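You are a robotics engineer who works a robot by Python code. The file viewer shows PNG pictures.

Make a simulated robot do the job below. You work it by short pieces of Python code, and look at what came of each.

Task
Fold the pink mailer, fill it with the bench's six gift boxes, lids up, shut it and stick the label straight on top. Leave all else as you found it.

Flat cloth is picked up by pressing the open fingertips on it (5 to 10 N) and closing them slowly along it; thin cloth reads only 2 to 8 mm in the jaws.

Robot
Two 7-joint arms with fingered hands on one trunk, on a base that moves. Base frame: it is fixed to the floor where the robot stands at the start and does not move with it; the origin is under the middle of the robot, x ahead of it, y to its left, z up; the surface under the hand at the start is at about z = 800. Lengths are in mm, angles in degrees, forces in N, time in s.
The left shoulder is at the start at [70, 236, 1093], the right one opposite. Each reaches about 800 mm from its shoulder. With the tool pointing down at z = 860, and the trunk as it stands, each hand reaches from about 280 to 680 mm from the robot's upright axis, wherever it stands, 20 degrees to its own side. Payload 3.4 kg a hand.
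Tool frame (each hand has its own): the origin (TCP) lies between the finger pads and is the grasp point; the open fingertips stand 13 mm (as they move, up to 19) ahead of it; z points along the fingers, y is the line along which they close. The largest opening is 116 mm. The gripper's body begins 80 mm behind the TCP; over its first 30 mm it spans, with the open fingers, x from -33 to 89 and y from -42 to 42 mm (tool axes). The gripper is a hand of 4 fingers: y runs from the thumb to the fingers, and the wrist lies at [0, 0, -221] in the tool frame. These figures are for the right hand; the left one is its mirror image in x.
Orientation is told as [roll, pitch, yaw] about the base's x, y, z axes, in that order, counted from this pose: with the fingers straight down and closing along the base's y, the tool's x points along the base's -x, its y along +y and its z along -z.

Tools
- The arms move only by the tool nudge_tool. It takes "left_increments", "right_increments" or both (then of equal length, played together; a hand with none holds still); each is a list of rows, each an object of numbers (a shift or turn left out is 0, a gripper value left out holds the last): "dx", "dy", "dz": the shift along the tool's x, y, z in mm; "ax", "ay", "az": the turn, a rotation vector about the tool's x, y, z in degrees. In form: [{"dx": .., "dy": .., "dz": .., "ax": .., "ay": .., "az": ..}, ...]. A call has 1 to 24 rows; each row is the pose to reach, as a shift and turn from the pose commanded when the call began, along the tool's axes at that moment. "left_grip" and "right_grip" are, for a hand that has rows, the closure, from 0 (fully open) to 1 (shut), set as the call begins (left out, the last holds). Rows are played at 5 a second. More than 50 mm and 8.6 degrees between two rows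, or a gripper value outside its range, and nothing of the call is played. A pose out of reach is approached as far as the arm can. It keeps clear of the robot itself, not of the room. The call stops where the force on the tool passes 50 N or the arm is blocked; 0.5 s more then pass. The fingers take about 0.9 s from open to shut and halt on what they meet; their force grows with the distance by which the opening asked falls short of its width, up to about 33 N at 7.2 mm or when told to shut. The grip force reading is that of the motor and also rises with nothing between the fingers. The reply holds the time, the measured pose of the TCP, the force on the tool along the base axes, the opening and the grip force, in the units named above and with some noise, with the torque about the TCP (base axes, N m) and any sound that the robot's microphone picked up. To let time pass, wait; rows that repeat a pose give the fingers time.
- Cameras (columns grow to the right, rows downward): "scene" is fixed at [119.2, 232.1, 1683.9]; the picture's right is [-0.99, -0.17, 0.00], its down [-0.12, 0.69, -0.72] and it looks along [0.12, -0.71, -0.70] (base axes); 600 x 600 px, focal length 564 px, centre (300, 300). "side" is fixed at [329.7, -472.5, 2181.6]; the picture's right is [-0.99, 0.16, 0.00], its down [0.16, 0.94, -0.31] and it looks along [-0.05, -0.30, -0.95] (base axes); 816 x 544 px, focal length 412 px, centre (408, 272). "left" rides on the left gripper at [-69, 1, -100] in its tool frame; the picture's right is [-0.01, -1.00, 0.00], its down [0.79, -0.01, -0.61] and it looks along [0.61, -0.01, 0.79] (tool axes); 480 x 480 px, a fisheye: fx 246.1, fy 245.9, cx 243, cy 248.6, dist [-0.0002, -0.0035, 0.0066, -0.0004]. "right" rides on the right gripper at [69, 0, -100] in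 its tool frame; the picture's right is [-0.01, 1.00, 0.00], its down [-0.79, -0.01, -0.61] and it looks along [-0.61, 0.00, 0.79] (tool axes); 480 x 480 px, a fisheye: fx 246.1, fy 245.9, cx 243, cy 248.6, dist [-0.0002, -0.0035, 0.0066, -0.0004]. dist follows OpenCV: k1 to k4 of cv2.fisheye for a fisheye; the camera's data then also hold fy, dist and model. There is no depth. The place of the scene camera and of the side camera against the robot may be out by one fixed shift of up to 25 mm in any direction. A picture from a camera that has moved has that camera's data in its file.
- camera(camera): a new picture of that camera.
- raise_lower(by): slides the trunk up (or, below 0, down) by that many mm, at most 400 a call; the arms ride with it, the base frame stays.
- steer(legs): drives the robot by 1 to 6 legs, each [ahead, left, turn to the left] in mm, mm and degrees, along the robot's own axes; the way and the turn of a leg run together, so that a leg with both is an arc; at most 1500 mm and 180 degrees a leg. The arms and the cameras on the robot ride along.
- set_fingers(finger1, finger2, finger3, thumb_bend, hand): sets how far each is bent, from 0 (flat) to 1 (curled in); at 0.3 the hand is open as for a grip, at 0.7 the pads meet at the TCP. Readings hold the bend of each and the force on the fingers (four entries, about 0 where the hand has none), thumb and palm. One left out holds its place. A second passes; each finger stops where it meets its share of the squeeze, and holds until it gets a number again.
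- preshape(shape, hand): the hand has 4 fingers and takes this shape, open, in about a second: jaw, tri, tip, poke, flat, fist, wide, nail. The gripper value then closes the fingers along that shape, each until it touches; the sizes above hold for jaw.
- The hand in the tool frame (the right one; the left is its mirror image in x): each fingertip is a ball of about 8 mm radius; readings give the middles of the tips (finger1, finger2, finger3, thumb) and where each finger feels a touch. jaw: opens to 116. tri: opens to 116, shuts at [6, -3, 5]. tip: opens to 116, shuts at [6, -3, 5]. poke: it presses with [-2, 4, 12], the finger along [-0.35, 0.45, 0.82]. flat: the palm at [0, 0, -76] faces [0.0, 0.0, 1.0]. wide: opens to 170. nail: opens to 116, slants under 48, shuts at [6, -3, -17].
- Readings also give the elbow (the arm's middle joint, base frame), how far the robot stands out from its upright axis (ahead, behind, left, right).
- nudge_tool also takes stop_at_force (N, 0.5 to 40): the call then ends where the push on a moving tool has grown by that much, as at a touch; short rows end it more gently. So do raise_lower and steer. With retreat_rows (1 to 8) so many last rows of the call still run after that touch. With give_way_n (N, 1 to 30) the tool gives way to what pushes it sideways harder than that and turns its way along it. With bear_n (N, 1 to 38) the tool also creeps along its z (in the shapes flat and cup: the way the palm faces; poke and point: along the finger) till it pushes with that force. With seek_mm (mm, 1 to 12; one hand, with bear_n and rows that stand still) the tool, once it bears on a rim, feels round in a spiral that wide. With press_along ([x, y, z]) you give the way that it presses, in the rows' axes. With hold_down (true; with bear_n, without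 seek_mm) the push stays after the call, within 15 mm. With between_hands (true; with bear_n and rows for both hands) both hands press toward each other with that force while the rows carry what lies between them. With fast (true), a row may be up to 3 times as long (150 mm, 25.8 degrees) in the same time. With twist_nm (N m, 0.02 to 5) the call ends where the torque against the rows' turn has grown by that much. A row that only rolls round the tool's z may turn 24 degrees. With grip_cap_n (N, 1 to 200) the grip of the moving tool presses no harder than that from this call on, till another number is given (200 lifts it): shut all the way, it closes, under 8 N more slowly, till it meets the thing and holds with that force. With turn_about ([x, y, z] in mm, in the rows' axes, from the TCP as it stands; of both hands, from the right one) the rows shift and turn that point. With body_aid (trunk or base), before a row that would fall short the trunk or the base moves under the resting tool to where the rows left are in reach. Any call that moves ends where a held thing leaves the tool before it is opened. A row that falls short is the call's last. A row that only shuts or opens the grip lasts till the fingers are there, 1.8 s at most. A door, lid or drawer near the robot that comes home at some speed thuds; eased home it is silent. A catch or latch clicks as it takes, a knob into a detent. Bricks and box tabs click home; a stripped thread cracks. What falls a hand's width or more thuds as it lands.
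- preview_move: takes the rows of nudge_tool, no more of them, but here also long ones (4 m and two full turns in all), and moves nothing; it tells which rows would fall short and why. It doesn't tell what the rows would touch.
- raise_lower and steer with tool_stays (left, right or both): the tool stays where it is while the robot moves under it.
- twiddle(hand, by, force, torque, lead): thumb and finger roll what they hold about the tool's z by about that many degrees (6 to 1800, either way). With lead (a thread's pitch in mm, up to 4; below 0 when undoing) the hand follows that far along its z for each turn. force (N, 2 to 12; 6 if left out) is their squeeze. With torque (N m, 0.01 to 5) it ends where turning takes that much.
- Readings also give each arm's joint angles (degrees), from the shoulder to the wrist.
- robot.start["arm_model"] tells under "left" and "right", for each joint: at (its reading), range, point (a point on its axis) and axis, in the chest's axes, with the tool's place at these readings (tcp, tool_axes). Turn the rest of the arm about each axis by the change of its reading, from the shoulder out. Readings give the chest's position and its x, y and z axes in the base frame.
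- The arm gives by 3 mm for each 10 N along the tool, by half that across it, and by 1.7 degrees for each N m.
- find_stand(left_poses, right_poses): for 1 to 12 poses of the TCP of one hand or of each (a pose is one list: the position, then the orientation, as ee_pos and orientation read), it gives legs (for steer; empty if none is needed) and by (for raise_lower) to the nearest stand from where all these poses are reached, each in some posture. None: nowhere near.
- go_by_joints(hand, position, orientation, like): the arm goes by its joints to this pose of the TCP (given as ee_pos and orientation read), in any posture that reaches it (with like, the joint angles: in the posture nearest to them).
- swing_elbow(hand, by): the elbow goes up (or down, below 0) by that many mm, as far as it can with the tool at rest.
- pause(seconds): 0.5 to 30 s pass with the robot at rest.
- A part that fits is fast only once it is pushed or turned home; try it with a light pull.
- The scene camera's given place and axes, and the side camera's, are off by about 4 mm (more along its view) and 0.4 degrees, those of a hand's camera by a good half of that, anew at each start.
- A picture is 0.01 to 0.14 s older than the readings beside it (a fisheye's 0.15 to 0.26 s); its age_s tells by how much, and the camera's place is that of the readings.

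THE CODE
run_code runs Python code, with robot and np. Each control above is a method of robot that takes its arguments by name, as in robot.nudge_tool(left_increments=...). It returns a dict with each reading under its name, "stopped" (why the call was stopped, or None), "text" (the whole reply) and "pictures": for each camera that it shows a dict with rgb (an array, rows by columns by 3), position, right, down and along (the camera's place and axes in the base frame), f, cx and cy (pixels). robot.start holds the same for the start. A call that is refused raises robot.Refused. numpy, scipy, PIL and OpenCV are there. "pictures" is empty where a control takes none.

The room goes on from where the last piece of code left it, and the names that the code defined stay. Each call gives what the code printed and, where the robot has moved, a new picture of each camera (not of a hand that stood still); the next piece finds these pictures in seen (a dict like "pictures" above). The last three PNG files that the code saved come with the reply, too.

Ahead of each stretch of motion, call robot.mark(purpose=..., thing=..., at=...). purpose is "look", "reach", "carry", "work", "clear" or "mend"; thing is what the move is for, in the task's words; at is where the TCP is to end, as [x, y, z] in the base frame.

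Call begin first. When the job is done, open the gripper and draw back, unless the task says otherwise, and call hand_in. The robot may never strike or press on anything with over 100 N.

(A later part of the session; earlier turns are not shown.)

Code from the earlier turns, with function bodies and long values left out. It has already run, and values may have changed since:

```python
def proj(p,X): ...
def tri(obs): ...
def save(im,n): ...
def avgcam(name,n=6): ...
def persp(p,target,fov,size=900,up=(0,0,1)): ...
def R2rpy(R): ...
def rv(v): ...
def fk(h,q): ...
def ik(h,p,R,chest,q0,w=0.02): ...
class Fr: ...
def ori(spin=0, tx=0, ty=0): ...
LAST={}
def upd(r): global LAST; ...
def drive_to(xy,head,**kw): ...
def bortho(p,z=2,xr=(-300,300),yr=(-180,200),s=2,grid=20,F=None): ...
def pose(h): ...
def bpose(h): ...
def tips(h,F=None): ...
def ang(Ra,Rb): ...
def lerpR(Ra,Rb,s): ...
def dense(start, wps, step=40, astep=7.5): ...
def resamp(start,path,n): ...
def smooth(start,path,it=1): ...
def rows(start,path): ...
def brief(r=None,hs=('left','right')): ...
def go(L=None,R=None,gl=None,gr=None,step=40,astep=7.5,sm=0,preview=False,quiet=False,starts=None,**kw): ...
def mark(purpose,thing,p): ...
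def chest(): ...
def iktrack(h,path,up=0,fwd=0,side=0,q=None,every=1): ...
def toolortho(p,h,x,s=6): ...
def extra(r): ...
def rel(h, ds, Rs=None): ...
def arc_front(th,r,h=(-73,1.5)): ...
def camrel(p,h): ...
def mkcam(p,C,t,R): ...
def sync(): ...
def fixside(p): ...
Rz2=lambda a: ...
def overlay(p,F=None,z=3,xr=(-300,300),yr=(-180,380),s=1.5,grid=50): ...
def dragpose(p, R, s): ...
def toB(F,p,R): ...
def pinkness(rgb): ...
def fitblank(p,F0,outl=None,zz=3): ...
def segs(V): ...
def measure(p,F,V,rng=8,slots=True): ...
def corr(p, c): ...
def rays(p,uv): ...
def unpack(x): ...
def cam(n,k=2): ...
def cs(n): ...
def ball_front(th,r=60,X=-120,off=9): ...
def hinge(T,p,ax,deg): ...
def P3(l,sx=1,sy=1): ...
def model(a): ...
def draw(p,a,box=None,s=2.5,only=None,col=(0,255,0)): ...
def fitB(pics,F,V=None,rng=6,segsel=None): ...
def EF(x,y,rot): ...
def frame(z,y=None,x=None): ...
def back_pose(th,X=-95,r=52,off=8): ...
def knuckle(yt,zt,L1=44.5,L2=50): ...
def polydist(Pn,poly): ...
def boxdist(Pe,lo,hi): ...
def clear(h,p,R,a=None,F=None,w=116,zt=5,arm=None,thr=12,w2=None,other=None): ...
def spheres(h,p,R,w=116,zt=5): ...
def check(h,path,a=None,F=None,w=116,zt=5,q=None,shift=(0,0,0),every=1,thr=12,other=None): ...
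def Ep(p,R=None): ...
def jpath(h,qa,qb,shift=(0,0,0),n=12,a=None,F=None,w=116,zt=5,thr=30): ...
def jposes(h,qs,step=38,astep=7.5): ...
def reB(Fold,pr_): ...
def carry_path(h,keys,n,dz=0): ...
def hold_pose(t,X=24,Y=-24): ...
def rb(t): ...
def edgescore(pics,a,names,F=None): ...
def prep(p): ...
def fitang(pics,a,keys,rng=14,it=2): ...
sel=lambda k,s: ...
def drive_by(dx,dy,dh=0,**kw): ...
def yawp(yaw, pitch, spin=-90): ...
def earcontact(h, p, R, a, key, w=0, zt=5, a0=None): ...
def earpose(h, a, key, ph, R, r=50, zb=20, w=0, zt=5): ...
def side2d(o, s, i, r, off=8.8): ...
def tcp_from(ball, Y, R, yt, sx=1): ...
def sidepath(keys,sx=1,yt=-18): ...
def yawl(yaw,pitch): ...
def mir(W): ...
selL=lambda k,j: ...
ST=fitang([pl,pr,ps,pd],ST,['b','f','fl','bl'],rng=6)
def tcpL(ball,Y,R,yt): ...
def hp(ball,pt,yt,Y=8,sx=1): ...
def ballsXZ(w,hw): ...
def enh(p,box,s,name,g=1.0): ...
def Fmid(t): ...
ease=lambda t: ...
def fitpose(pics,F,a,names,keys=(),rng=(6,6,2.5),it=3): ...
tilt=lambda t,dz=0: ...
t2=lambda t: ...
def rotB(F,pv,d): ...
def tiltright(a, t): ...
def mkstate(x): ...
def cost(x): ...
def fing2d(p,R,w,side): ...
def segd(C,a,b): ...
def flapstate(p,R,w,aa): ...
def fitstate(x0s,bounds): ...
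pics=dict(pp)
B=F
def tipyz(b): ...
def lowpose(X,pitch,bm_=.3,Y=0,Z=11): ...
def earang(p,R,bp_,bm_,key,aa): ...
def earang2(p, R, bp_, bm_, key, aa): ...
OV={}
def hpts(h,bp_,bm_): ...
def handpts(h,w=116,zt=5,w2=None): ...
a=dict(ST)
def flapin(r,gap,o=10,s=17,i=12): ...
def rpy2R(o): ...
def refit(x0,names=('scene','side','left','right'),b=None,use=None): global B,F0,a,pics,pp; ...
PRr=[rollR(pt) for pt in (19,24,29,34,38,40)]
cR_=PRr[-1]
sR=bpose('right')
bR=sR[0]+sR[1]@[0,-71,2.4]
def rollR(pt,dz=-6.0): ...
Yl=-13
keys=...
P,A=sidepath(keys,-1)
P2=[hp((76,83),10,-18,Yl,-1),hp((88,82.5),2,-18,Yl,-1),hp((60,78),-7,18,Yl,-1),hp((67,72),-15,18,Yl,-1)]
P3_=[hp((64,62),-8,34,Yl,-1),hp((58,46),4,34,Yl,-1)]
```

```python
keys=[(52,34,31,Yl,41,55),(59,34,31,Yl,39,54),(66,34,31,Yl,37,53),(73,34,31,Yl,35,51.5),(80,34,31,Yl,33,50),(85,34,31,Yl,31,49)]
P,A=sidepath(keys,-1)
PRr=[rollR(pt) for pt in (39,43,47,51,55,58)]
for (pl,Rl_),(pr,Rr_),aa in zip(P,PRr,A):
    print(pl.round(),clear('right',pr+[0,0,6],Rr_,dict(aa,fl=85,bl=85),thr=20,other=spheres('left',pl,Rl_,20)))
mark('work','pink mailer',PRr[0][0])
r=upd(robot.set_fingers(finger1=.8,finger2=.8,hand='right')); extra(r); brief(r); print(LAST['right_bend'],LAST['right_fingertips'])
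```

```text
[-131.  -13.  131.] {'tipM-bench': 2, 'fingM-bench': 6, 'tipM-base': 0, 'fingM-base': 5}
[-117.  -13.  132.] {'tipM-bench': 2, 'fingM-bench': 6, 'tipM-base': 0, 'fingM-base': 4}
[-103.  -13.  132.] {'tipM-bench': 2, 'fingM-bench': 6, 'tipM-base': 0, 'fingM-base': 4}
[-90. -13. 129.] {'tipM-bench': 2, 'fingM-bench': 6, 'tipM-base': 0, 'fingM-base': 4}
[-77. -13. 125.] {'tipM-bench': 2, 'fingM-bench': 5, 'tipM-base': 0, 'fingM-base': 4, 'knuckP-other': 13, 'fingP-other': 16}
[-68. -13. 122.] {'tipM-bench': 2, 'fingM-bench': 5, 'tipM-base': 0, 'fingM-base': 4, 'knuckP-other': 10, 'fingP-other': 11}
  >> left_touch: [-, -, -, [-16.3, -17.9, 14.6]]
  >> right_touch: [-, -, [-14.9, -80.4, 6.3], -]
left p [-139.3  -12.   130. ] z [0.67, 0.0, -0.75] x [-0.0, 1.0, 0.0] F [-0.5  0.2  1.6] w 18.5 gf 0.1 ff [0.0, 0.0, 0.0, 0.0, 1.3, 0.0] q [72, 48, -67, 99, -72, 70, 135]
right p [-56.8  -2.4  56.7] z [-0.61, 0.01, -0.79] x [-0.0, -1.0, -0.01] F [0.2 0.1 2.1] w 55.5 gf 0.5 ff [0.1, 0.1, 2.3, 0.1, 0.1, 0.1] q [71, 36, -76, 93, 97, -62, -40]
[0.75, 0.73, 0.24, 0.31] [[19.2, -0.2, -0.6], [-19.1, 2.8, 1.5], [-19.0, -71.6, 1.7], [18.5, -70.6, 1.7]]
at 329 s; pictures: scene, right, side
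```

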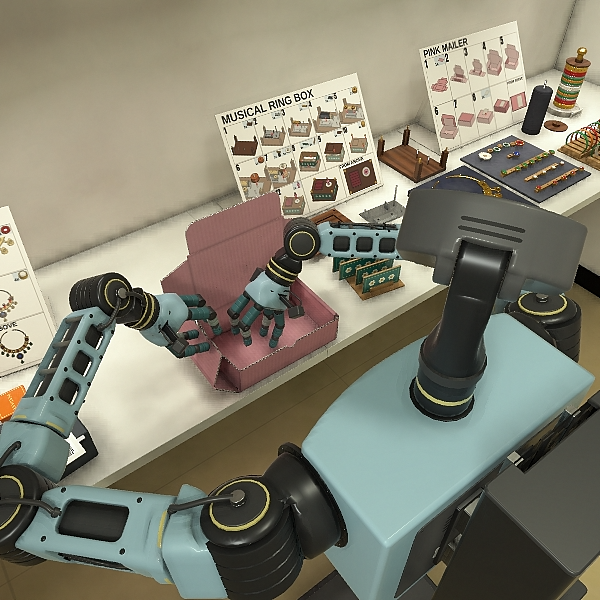

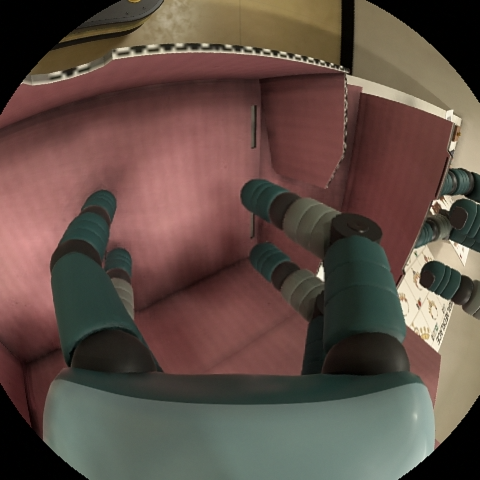

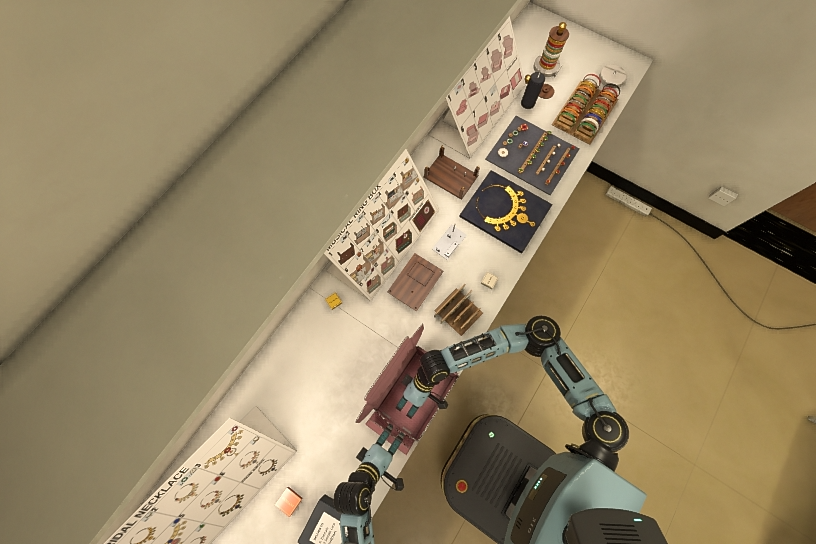

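```python
refit([[0,0,0,0,85,85,46,34,32,82,83],[2,0,0,1,85,85,43,34,32,80,80]])
print(a)
sL=bpose('left'); sR=bpose('right'); print((sL[0]+sL[1]@[0,-17.3,5]).round(1), (sR[0]+sR[1]@[0,-71,2]).round(1))
save(draw(pics['left'],a,(60,40,420,400),2.6),'l.png')
```

```text
-895 [ 0.1 -1.1  0.2  0.1 85.6 84.9 45.6 34.7 31.4 82.3 81.9]
-889 [-0.8 -1.1  0.2  0.2 85.8 85.  45.1 35.1 32.3 85.5 82.8]
E [46.7 83.5  0. ] -1.0
{'f': np.float64(85.64702442506612), 'fl': np.float64(82.31590198959674), 'fr': 90, 'b': np.float64(84.89434280291891), 'lid': 0, 'bl': np.float64(81.93612621130673), 'br': 90, 'or': 90, 'sr': 90, 'ir': 90, 'ol': np.float64(45.612585671001426), 'sl': np.float64(34.7183126060041), 'il': np.float64(31.381790369028188), 'ty': np.float64(0.06385870875662458), 'x': np.float64(-0.0014878172373045118), 'z': np.float64(0.1301796663439263)}
[-149.1  -10.3  114.8] [-1.7 -1.2 12. ]
at 329 s; pictures: l.png
```

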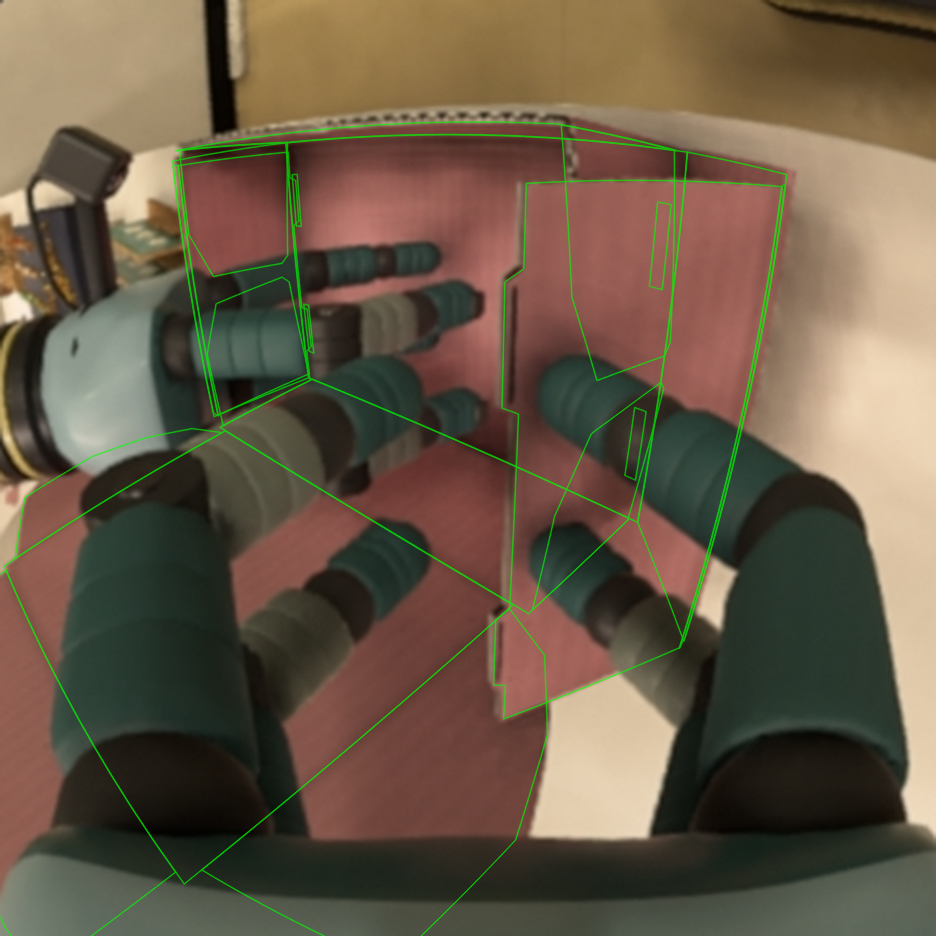

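```python
bR=np.array([-1.7,-1.2,11.4]); Yl=-11
keys=[(47,34.7,31.4,Yl,42,57),(52,34,31,Yl,41,55.5),(59,34,31,Yl,39,54),(66,34,31,Yl,37,53),(73,34,31,Yl,35,51.5),(80,34,31,Yl,33,50),(85,34,31,Yl,31,49)]
P,A=sidepath(keys,-1)
PRr=[rollR(pt,-5) for pt in (38,41,44,48,52,55,58)]
mark('work','pink mailer',P[-1][0])
r=go(L=P,R=PRr); cR_=PRr[-1]
refit([[0,0,0,0,85,85,85,34,31,88,88],[0,0,0,0,85,85,76,42,38,88,88]])
save(draw(pics['scene'],a,(100,180,360,440),3.6),'s.png')
```

```text
>> left_touch: [-, -, -, [-22.6, -19.3, 14.2]]
  >> right_touch: [-, -, [-17.1, -76.7, 8.4], [22.1, -77.0, 8.5]]
left p [-66.4 -12.2 121.8] z [0.52, 0.0, -0.86] x [0.0, 1.0, 0.01] F [0.1 0.3 1.7] w 19.4 gf 0.1 ff [0.0, 0.0, 0.1, 0.1, 1.5, 0.0] q [80, 33, -74, 95, -83, 74, 149]
right p [-32.9   0.3  71.8] z [-0.84, 0.01, -0.54] x [-0.01, -1.0, -0.01] F [ 3.8 -0.7 11.2] w 47.8 gf 5.5 ff [0.0, 0.0, 8.7, 0.0, 2.8, 0.0] q [58, 44, -65, 93, 114, -56, -60]
-850 [ 0.9  0.2  0.1  0.1 85.5 84.9 81.  37.9 34.5 85.8 90.1]
-843 [ 0.2 -0.4 -0.1  0.2 86.1 84.7 78.3 43.9 31.7 87.1 91.1]
E [47.5 83.8  0. ] -0.9
at 332 s; pictures: scene, right, left, side, s.png
```

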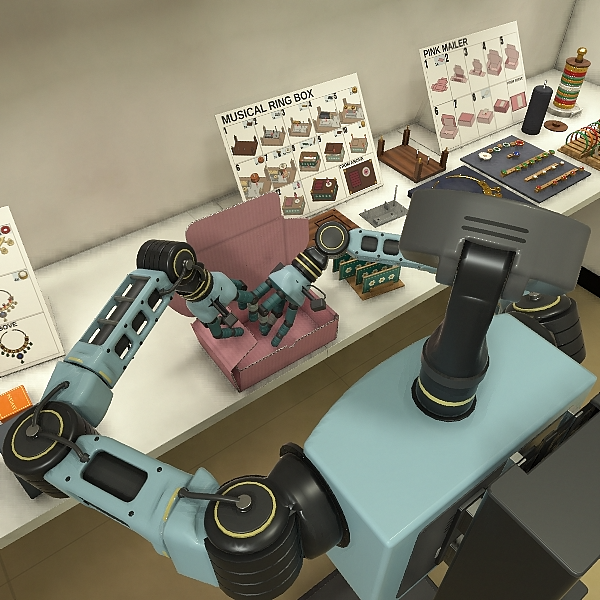

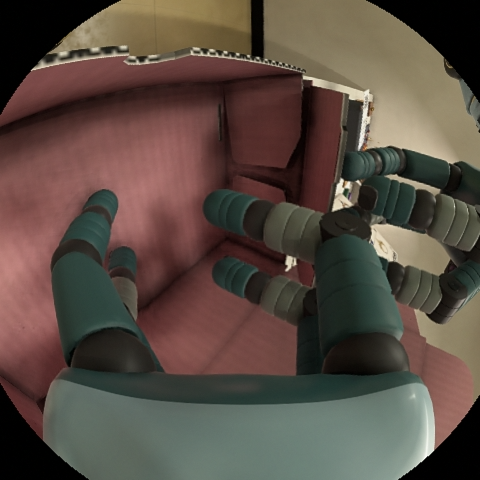

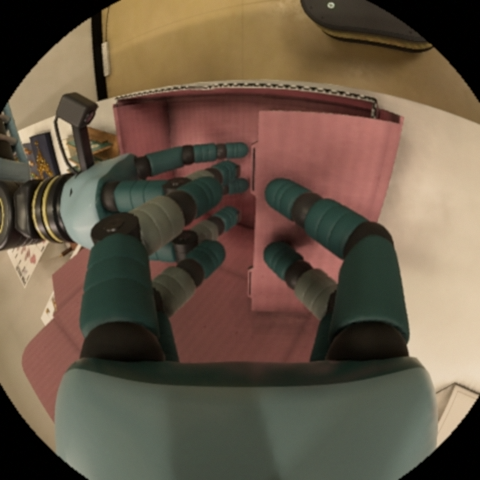

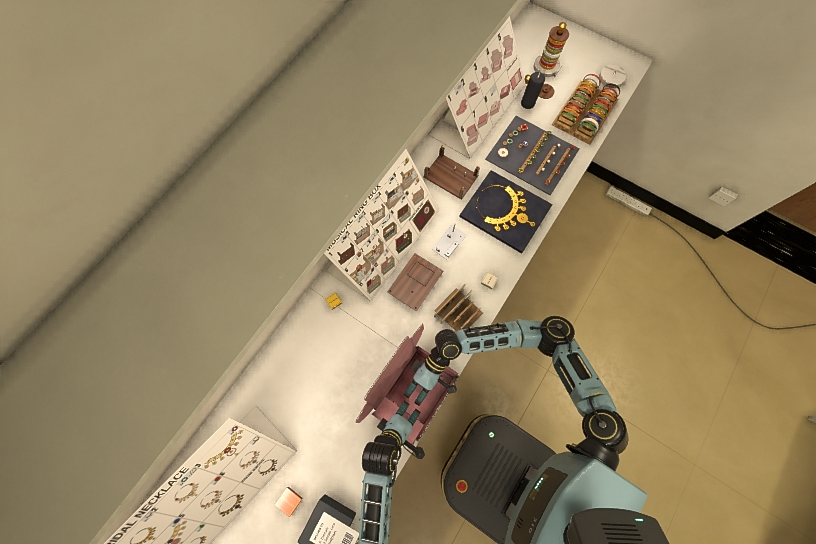

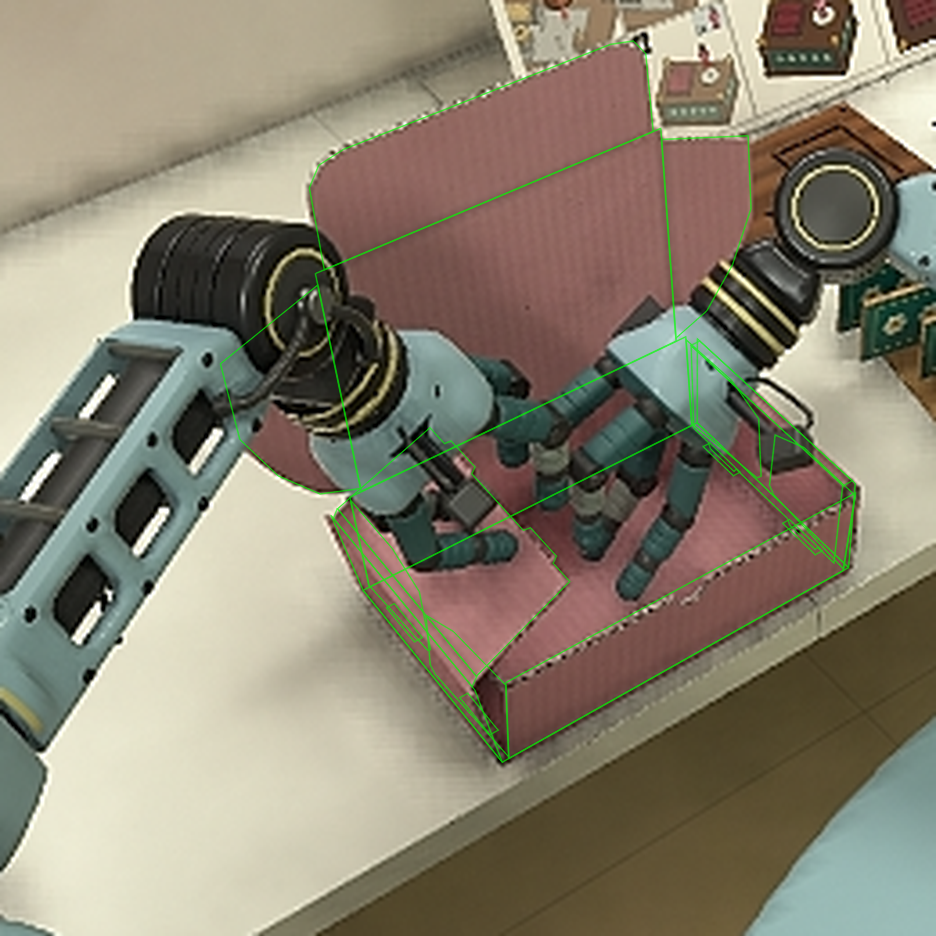

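```python
ST.update(fl=90,bl=90)
keysC=[(85,39,36,Yl,29,50),(88,40,37,Yl,27,49)]
keysD=[(90,43,39,Yl,24,48),(91,46,42,Yl,22,47),(91,48,43,Yl,20,46)]
PC,AC=sidepath(keysC,-1); PD,AD=sidepath(keysD,-1)
P2=[hp((76,83),10,-18,Yl,-1),hp((88,82.5),2,-18,Yl,-1),hp((60,78),-7,18,Yl,-1),hp((67,72),-15,18,Yl,-1)]
sR=bpose('right'); RC=[(sR[0]+[6,0,10],sR[1]),(sR[0]+[20,0,16],yawp(0,52))]
OV['right']=(.8,.23)
for (p,R),(pl,Rl_),aa in zip(RC,PC,AC): print(clear('right',p,R,aa,thr=12,other=spheres('left',pl,Rl_,20)))
OV['right']=None
Rh=yawp(0,36); pH=np.array([24,0,20.6])
print(clear('right',pH,Rh,AD[-1],w=3,thr=14)); oth=spheres('right',pH,Rh,3)
print([clear('left',p,R,None,w=w_,thr=25,other=oth) for (p,R),w_ in zip(PD+P2+P3_,[20]*7+[52]*2)])
RDp=[(np.array([0,0,78.]),yawp(0,46)),(np.array([14,0,58.]),yawp(0,40)),(pH+[0,0,14],Rh),(pH+[0,0,2],Rh),(pH+[0,0,-4.5],Rh)]
for (p,R),w_ in zip(RDp,(70,30,3,3)): print(clear('right',p,R,AD[-1],w=w_,thr=12,other=spheres('left',*PD[-1],20)))
```

```text
{'tipM-bench': 11, 'tipM-base': 9, 'knuckP-other': 7, 'fingP-other': 8}
{'knuckP-other': 9, 'fingP-other': 10}
{'fing-bench': 5, 'tip-bench': 2, 'knuck-base': 13, 'fing-base': 3, 'tip-base': 0, 'knuck-fr': 5, 'body-fr': 4, 'knuck-br': 5, 'body-br': 4, 'knuck-or': 8, 'body-or': 2, 'knuck-sr': 2, 'body-sr': -3, 'knuck-ir': 2, 'body-ir': -3}
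[{}, {}, {}, {}, {}, {}, {}, {}, {}]
{'knuck-other': -5, 'fing-other': -7, 'tip-other': -4}
{'knuck-other': 9, 'fing-other': 11}
{'knuck-fr': 11, 'knuck-br': 11, 'knuck-or': 11, 'body-or': 12, 'knuck-sr': 5, 'body-sr': 9, 'knuck-ir': 5, 'body-ir': 9}
{'fing-bench': 7, 'tip-bench': 4, 'fing-base': 5, 'tip-base': 2, 'knuck-fr': 5, 'body-fr': 5, 'knuck-br': 5, 'body-br': 5, 'knuck-or': 8, 'body-or': 3, 'knuck-sr': 2, 'body-sr': -2, 'knuck-ir': 2, 'body-ir': -2}
at 332 s; pictures: none, as the robot has not moved
```

```python
Rh=yawp(0,25); pH=np.array([22,0,19.6])
RDp=[(np.array([4,0,84.]),yawp(0,45)),(np.array([14,0,70.]),yawp(0,38)),(np.array([19,0,52.]),yawp(0,31)),(pH+[0,0,15],Rh),(pH+[0,0,2],Rh),(pH+[0,0,-4.5],Rh)]
ok=True
for (p,R),w_ in zip(RDp,(100,60,20,3,3,3)): print(clear('right',p,R,AC[-1],w=w_,thr=11,other=spheres('left',*PC[-1],20)))
```

```text
{'knuck-other': 8, 'fing-other': -5, 'tip-other': -4}
{'fing-other': 11}
{}
{}
{'fing-bench': 9, 'tip-bench': 4, 'fing-base': 8, 'tip-base': 2}
{'fing-bench': 3, 'tip-bench': -3, 'fing-base': 1, 'tip-base': -4}
at 332 s; pictures: none, as the robot has not moved
```

```python
mark('reach','pink mailer',pH)
RC=[(sR[0]+[5,0,10],sR[1]),(sR[0]+[20,0,17],yawp(0,52)),(np.array([6,0,88.]),yawp(0,46))]
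r=go(R=RC,starts={'right':cR_},quiet=True)
r=go(R=RDp[1:4],gr=.975,step=14)
print(LAST['right_bend'])
if not r.get('stopped') and min(LAST['right_bend'])>.62:
    r=go(R=[(pH+[0,0,2],Rh),(pH+[0,0,-5],Rh,4)],L=PC); cR_=(pH+[0,0,-5],Rh)
refit([[0,0,0,0,85,85,86,40,37,88,88],[0,0,0,0,85,85,80,44,40,88,88]])
```

```text
>> left_touch: [-, -, -, [-15.7, -21.0, 14.0]]
  >> stopped in row 3 (right hand): the held thing left the tool; the commanded pose is now the measured one
STOPPED: stopped in row 3 (right hand): the held thing left the tool; the commanded pose is now the measured one
  >> left_touch: [-, -, -, [-18.9, -18.9, 13.9]]
right p [20.8  0.6 34.3] z [-0.42, 0.01, -0.91] x [-0.01, -1.0, -0.01] F [0.9 0.3 0.1] w 19.5 gf 0.0 ff [0.0, 0.1, 0.1, 0.0, 0.0, 0.0] q [73, 42, -77, 94, 93, -72, -41]
[0.69, 0.69, 0.55, 0.62]
-828 [ 0.4 -0.  -0.1  0.1 85.3 84.9 80.6 35.8 36.8 85.7 89.3]
-804 [ 1.5  0.   0.1  0.1 85.2 84.9 77.9 35.9 48.4 85.3 88.6]
E [48.  83.7  0. ] -1.1
at 337 s; pictures: scene, right, side
```

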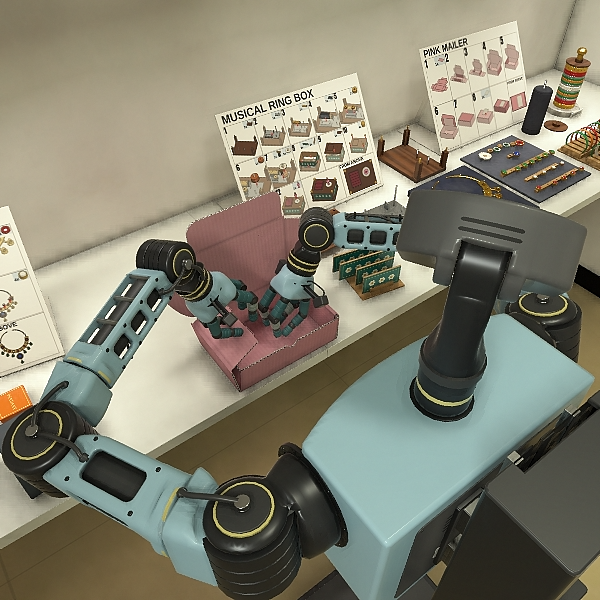

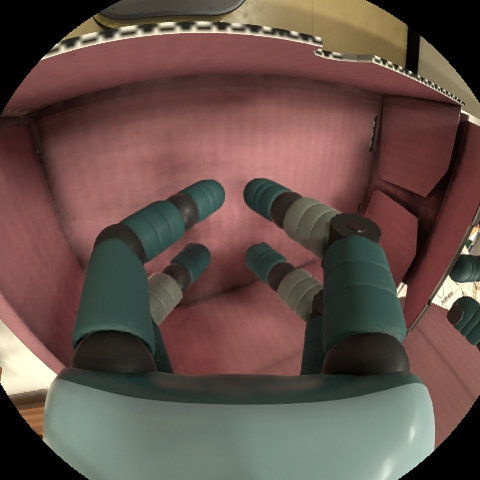

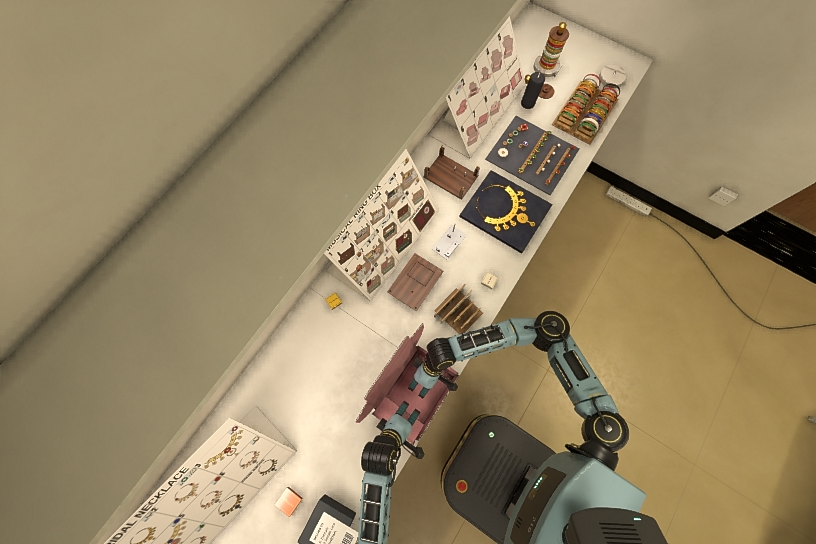

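```python
print(LAST['right_fingertips'])
Yl=-11
PC,AC=sidepath(keysC,-1)
r=go(R=[(pH+[0,0,9],Rh,4),(pH+[0,0,1],Rh,4),(pH+[0,0,-5],Rh,4)],L=PC,gr=1); cR_=(pH+[0,0,-5],Rh)
print(LAST['right_bend'],LAST['right_fingertips'])
```

```text
[[18.9, 9.6, 5.1], [-19.7, 9.0, 3.3], [-19.2, -28.6, 5.5], [18.4, -20.3, 5.0]]
  >> left_touch: [-, -, -, [-23.4, -19.4, 13.7]]
left p [-56.5 -10.5 108.8] z [0.46, 0.01, -0.89] x [0.0, 1.0, 0.01] F [-0.4 -0.2  1.1] w 20.6 gf 0.0 ff [0.0, 0.0, 0.0, 0.1, 1.3, 0.0] q [81, 29, -76, 92, -85, 76, 151]
right p [21.2  1.2 18. ] z [-0.43, -0.0, -0.9] x [0.01, -1.0, 0.0] F [ 1.3 -0.8  5. ] w 0.0 gf 24.8 ff [0.0, 0.0, 0.0, 0.1, 0.0, 0.1] q [71, 41, -78, 93, 92, -71, -43]
[0.71, 0.72, 0.71, 0.7] [[19.8, 6.2, 5.1], [-19.6, 4.4, 3.5], [-18.4, -6.5, 3.7], [18.3, -2.8, 3.8]]
at 338 s; pictures: scene, right, left, side
```

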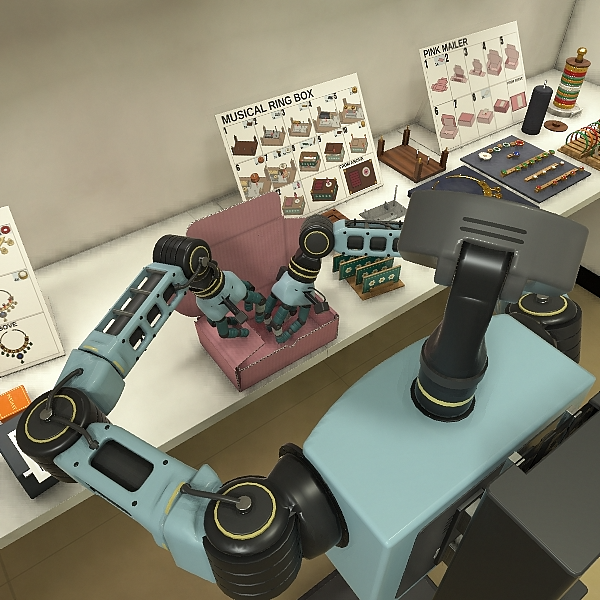

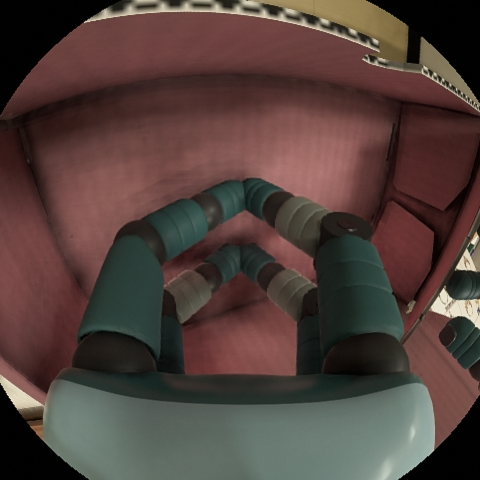

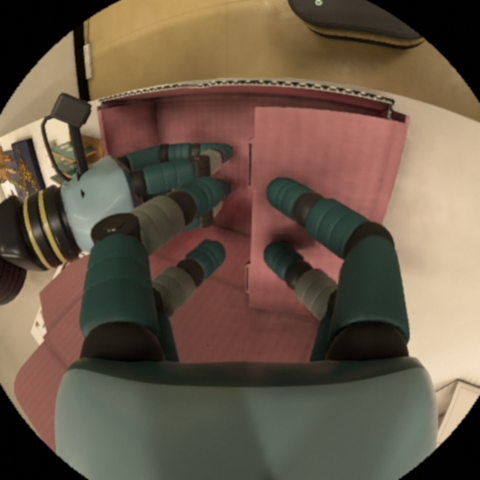

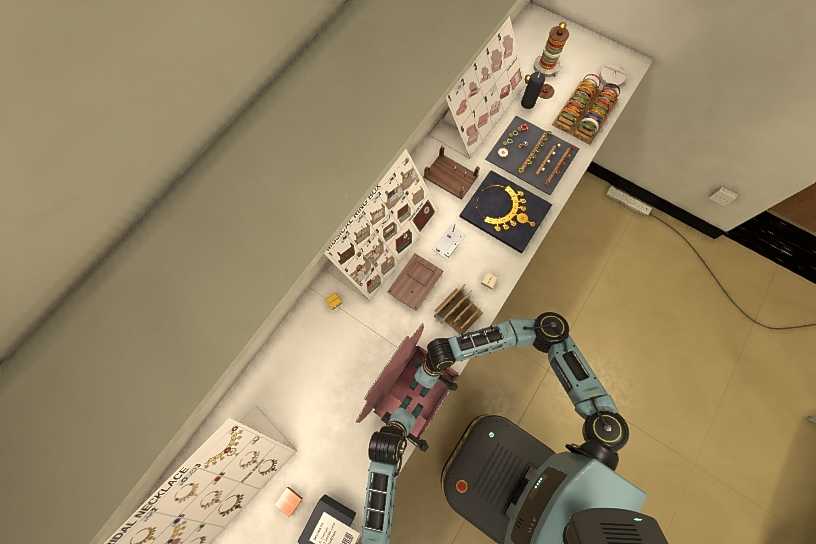

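```python
refit([[0,0,0,0,85,85,84,42,40,88,88],[0,0,0,0,85,85,88,40,37,88,88]])
dx=6 if a['ol']<86 else 2
PD=[hp((66+dx/2,92),24,-18,Yl,-1),hp((65+dx/2,84.5),20,-18,Yl,-1)]
P2=[hp((76+dx/2,83),10,-18,Yl,-1),hp((88+dx/2,82.5),2,-18,Yl,-1),hp((60+dx/2,78),-7,18,Yl,-1),hp((66+dx/2,71),-15,18,Yl,-1)]
mark('work','pink mailer',P2[-1][0])
r=go(L=[(p,R,9) for p,R in PD+P2],R=[(pH+[0,0,-7.5],Rh)],starts={'right':cR_},astep=6); cR_=(pH+[0,0,-7.5],Rh)
refit([[0,0,0,0,85,85,86,58,52,88,88],[0,0,0,0,85,85,90,50,55,88,88]])
save(draw(pics['scene'],a,(100,180,360,440),3.6),'s.png')
```

```text
-747 [ 0.7 -0.4  0.4  0.  85.9 85.  81.5 45.8 45.8 88.6 93.5]
-748 [ 0.7 -0.5  0.4  0.  86.  84.9 81.  50.8 41.5 89.  93.8]
E [48.6 83.2  0. ] -0.7
  >> left_touch: [-, -, [19.4, -17.7, 13.5], -]
left p [-83.7 -11.1  82.7] z [-0.27, -0.01, -0.96] x [-0.01, 1.0, -0.01] F [1.  0.3 4.1] w 19.7 gf 0.1 ff [0.2, 0.1, 3.9, 0.0, 0.2, 0.0] q [92, 4, -93, 72, -92, 102, 157]
right p [20.3  1.1 15.8] z [-0.43, 0.0, -0.9] x [0.0, -1.0, -0.0] F [-0.5 -0.9  8.9] w 0.0 gf 24.8 ff [0.0, 0.0, 0.0, 0.0, 0.0, 0.0] q [71, 41, -78, 93, 92, -71, -43]
-601 [-1.5  1.1 -0.3  0.1 85.2 85.2 72.4 52.8 57.  88.2 80.8]
-599 [-2.6  1.  -0.3  0.1 85.3 85.1 72.4 58.1 50.8 89.1 81.8]
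E [47.2 84.3  0. ] -1.0
at 341 s; pictures: scene, left, side, s.png
```

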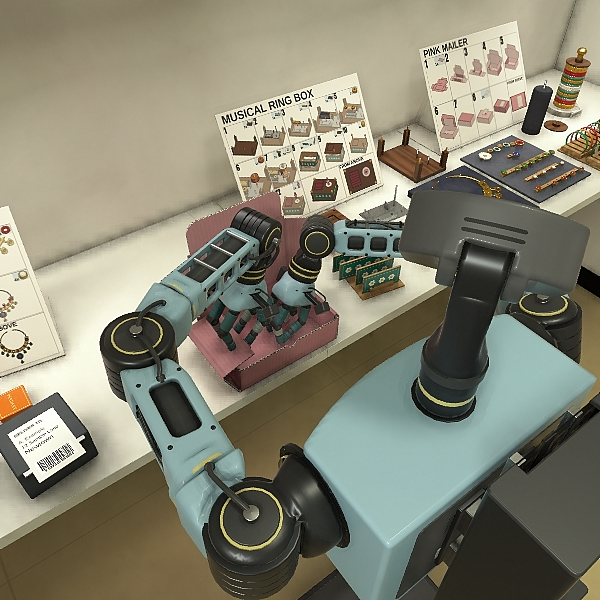

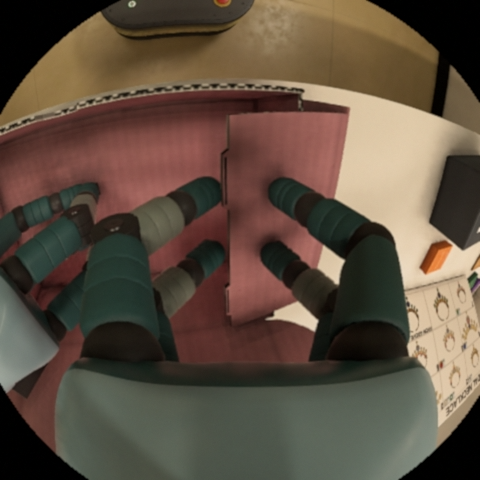

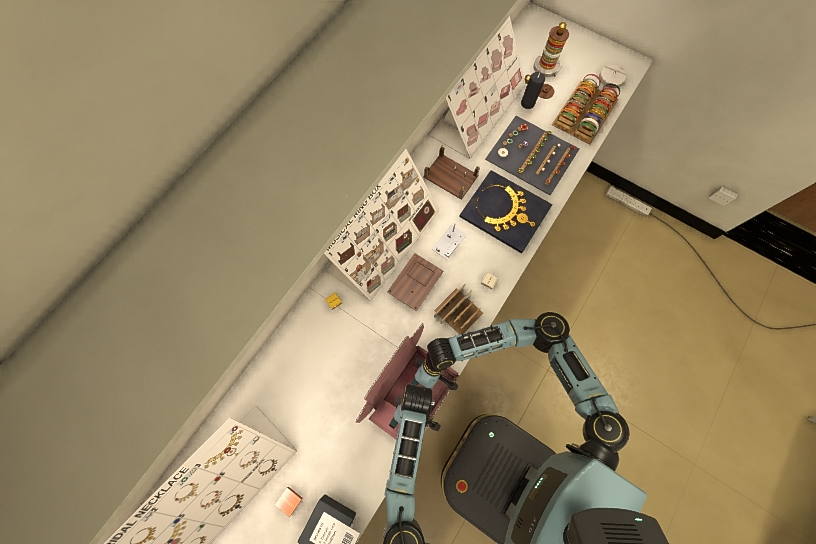

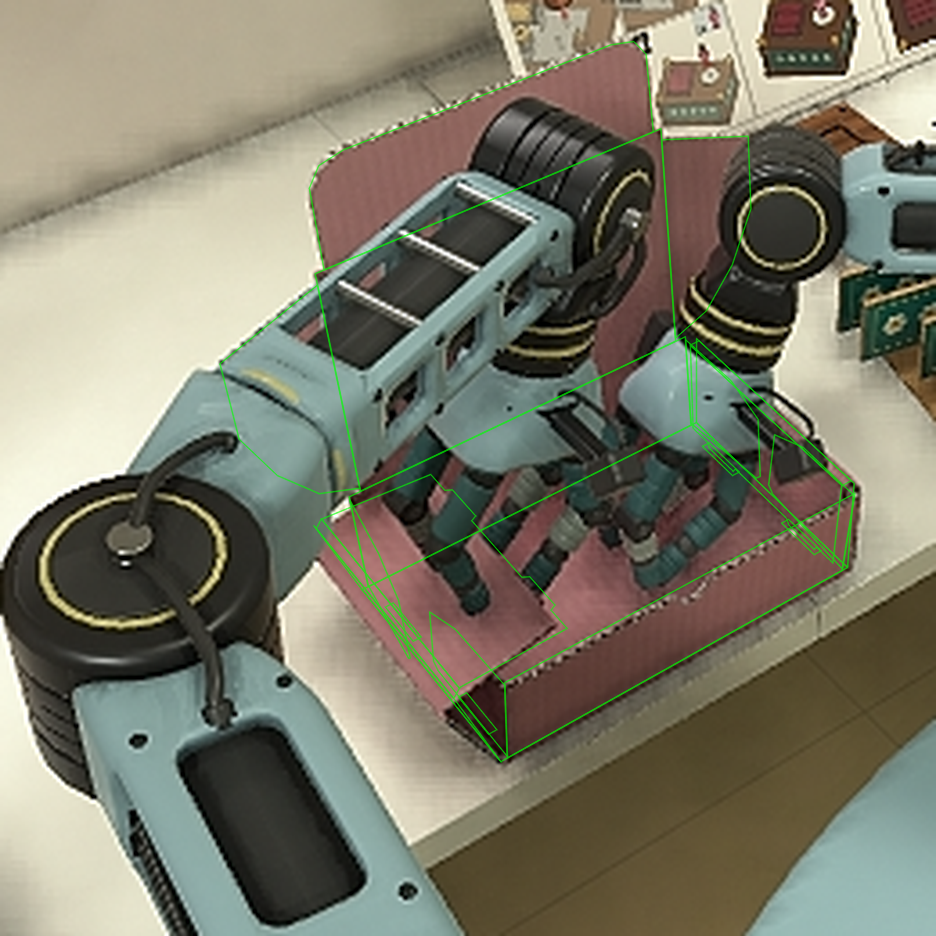

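```python
refit([[0,0,0,0,85,85,64,58,58,85,85],[0,0,0,0,85,85,60,70,50,85,85],[0,0,0,0,85,85,66,50,66,85,85]])
sL=bpose('left'); print([(sL[0]+sL[1]@np.array(t)).round(1) for t in LAST['left_fingertips']], LAST['left_finger forces'])
M,_=model(a); print(M['il'][[0,1,3]].round(1),M['ol'][1].round(1),M['fl'].round(1))
save(draw(pics['scene'],a,(170,280,300,410),7,only=['il','ol','sl','f','fl','bl']),'s.png')
save(draw(pics['left'],a,(150,60,400,380),3),'l.png')
enh(pics['right'],(240,60,480,400),3,'r.png',0.7)
```

```text
-604 [ 0.4  0.1  0.1  0.  85.1 85.2 70.2 47.3 63.2 87.9 77.6]
-599 [ 0.5  0.2 -0.1  0.1 85.1 85.2 70.7 60.4 52.9 88.3 80.2]
-596 [-0.1  0.2 -0.   0.2 85.1 85.2 71.1 65.7 66.1 88.9 80.6]
E [47.6 84.4  0. ] -0.9
[array([-66.5, -31.8,  74.1]), array([-67.4,   6.7,  72.7]), array([-101.1,    6.1,   83.4]), array([-100.8,  -31.7,   82.6])] [0.2, 0.1, 3.9, 0.0, 0.2, 0.0]
[[-136.2   70.7   72.6]
 [ -70.8   68.    71.7]
 [ -67.2   51.    71.7]] [-139.2   73.5   66.9] [[-112.   -73.6    3.9]
 [-111.9  -79.2   68.1]
 [-113.6  -34.1   69. ]
 [-114.5   -7.9   58.5]
 [-114.6   -4.2   14.9]
 [-114.4   -8.    10.6]]
at 341 s; pictures: s.png, l.png, r.png
```

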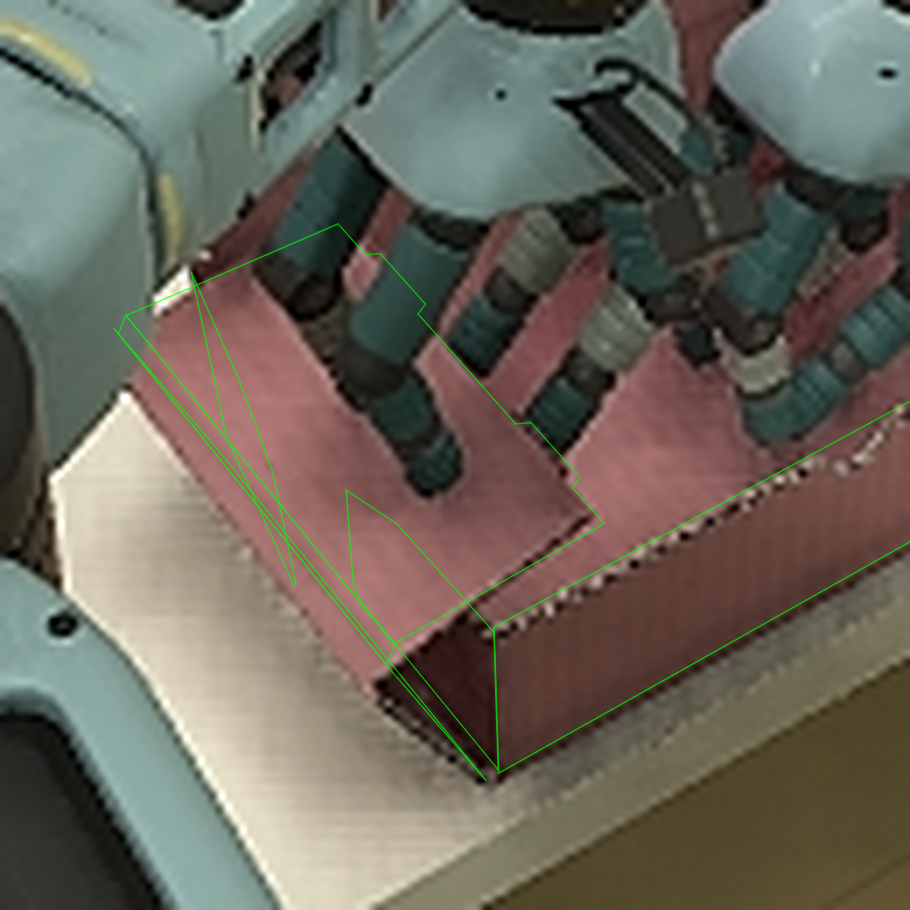

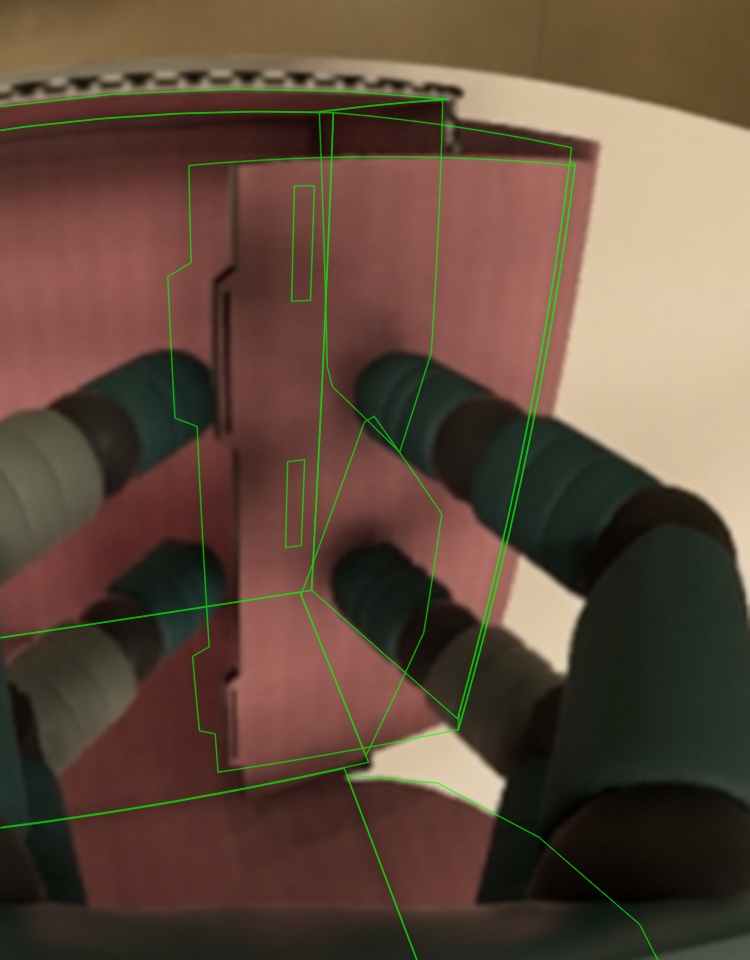

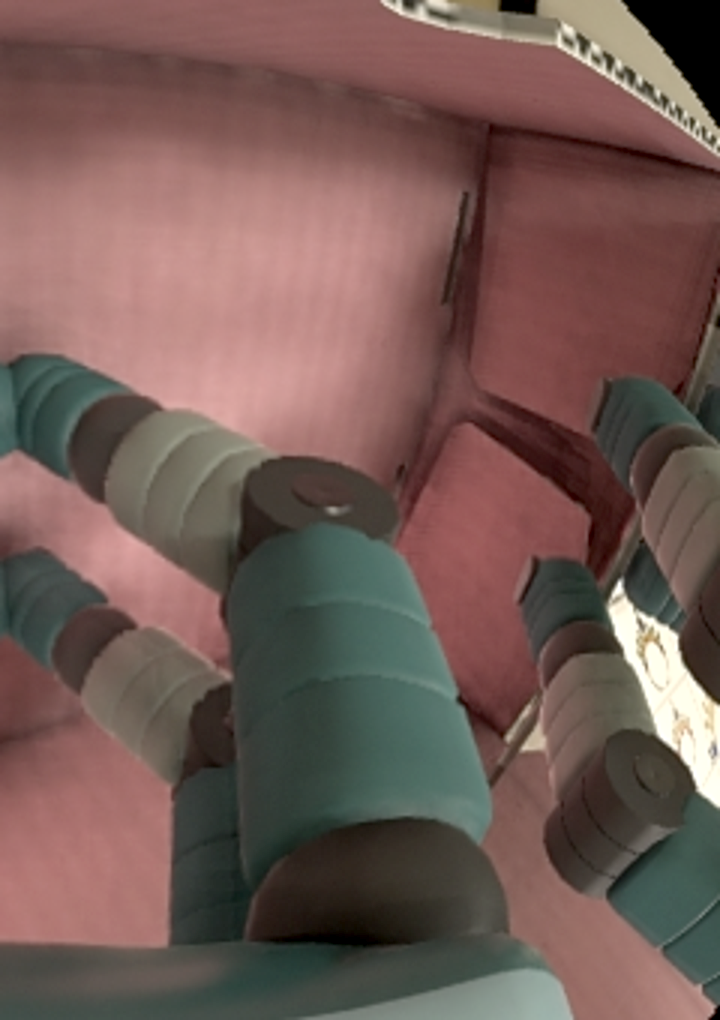

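```python
from scipy.optimize import least_squares
def ptfit(obs,a0,keys):
    def f(x):
        M,_=model(dict(a0,**dict(zip(keys,x)))); return np.concatenate([proj(pics[c],B.w(M[n][i][None]))[0]-np.array(uv) for c,n,i,uv in obs]+[0.02*(x-np.array([a0[k] for k in keys]))])
    s=least_squares(f,[a0[k] for k in keys]); print(s.x.round(1),s.fun.round(1)); return dict(a0,**dict(zip(keys,s.x)))
a=ptfit([('left','il',10,(229,115.3)),('left','il',1,(231,326)),('left','ol',2,(349,108)),('scene','il',10,(254.2,353.2)),('scene','ol',2,(222.8,378))],dict(a,ol=62,sl=55,il=55),['ol','sl','il'])
M,_=model(a); print(M['il'][[0,1,3]].round(1),M['ol'][1].round(1))
save(draw(pics['scene'],a,(170,280,300,410),7,only=['il','ol','sl','f','fl','bl']),'s.png')
```

```text
[64.  92.  11.6] [-0.2  0.9  1.  -1.  -2.4  1.5 -1.1 -0.8 -0.5  0.1  0.   0.7 -0.9]
[[-140.    70.7   66.6]
 [ -76.1   68.    80.6]
 [ -72.6   51.    81.4]] [-146.    73.5   64. ]
at 341 s; pictures: s.png
```

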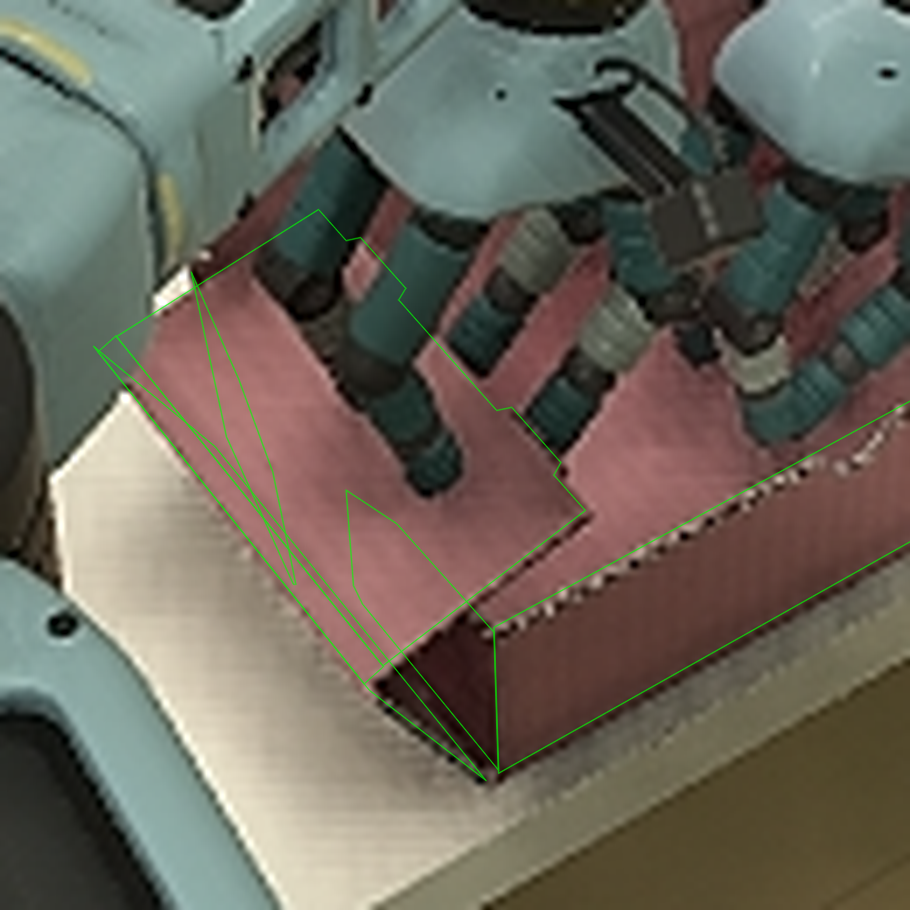

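```python
W54=54; yt=W54/2+8
keysR=[((52,92),-5),((66,122),10),((95,143),30),((130,142),48),((141,130),55)]
PLr=[hp(b_,pt,yt,Yl,-1) for b_,pt in keysR]
sL=bpose('left'); PLr=smooth(sL,dense(sL,PLr,24,7.5),1)
arest=dict(ST,ol=57,sl=45,il=25,fl=82,bl=80)
q=check('left',PLr,arest,w=54,thr=6,every=4,other=spheres('right',*bpose('right'),0))
mark('mend','pink mailer',PLr[-1][0])
r=go(L=PLr,gl=1-54/116,step=45,astep=8.4,starts={'left':sL})
pics={n:cam(n) for n in ('scene','side','left','right')}
enh(pics['scene'],(150,260,300,410),6,'s.png')
```

```text
0 [-85. -12.  91.] [92, 8, -90, 74, -92, 100, 156]  {'fing-il': 2}
4 [-110.  -11.  124.] [86, 31, -78, 92, -85, 86, 151]  {}
8 [-147.  -11.  123.] [72, 49, -68, 98, -71, 70, 133]  {}
10 [-165.  -11.  104.] [60, 54, -63, 96, -60, 63, 118]  {}
left p [-164.3  -11.9  102.5] z [0.82, 0.0, -0.57] x [0.0, 1.0, 0.0] F [-0.2 -0.3 -0.4] w 53.9 gf 0.1 ff [0.1, 0.0, 0.0, 0.0, 0.1, 0.0] q [60, 55, -62, 97, -59, 62, 117]
at 344 s; pictures: scene, left, side, s.png
```

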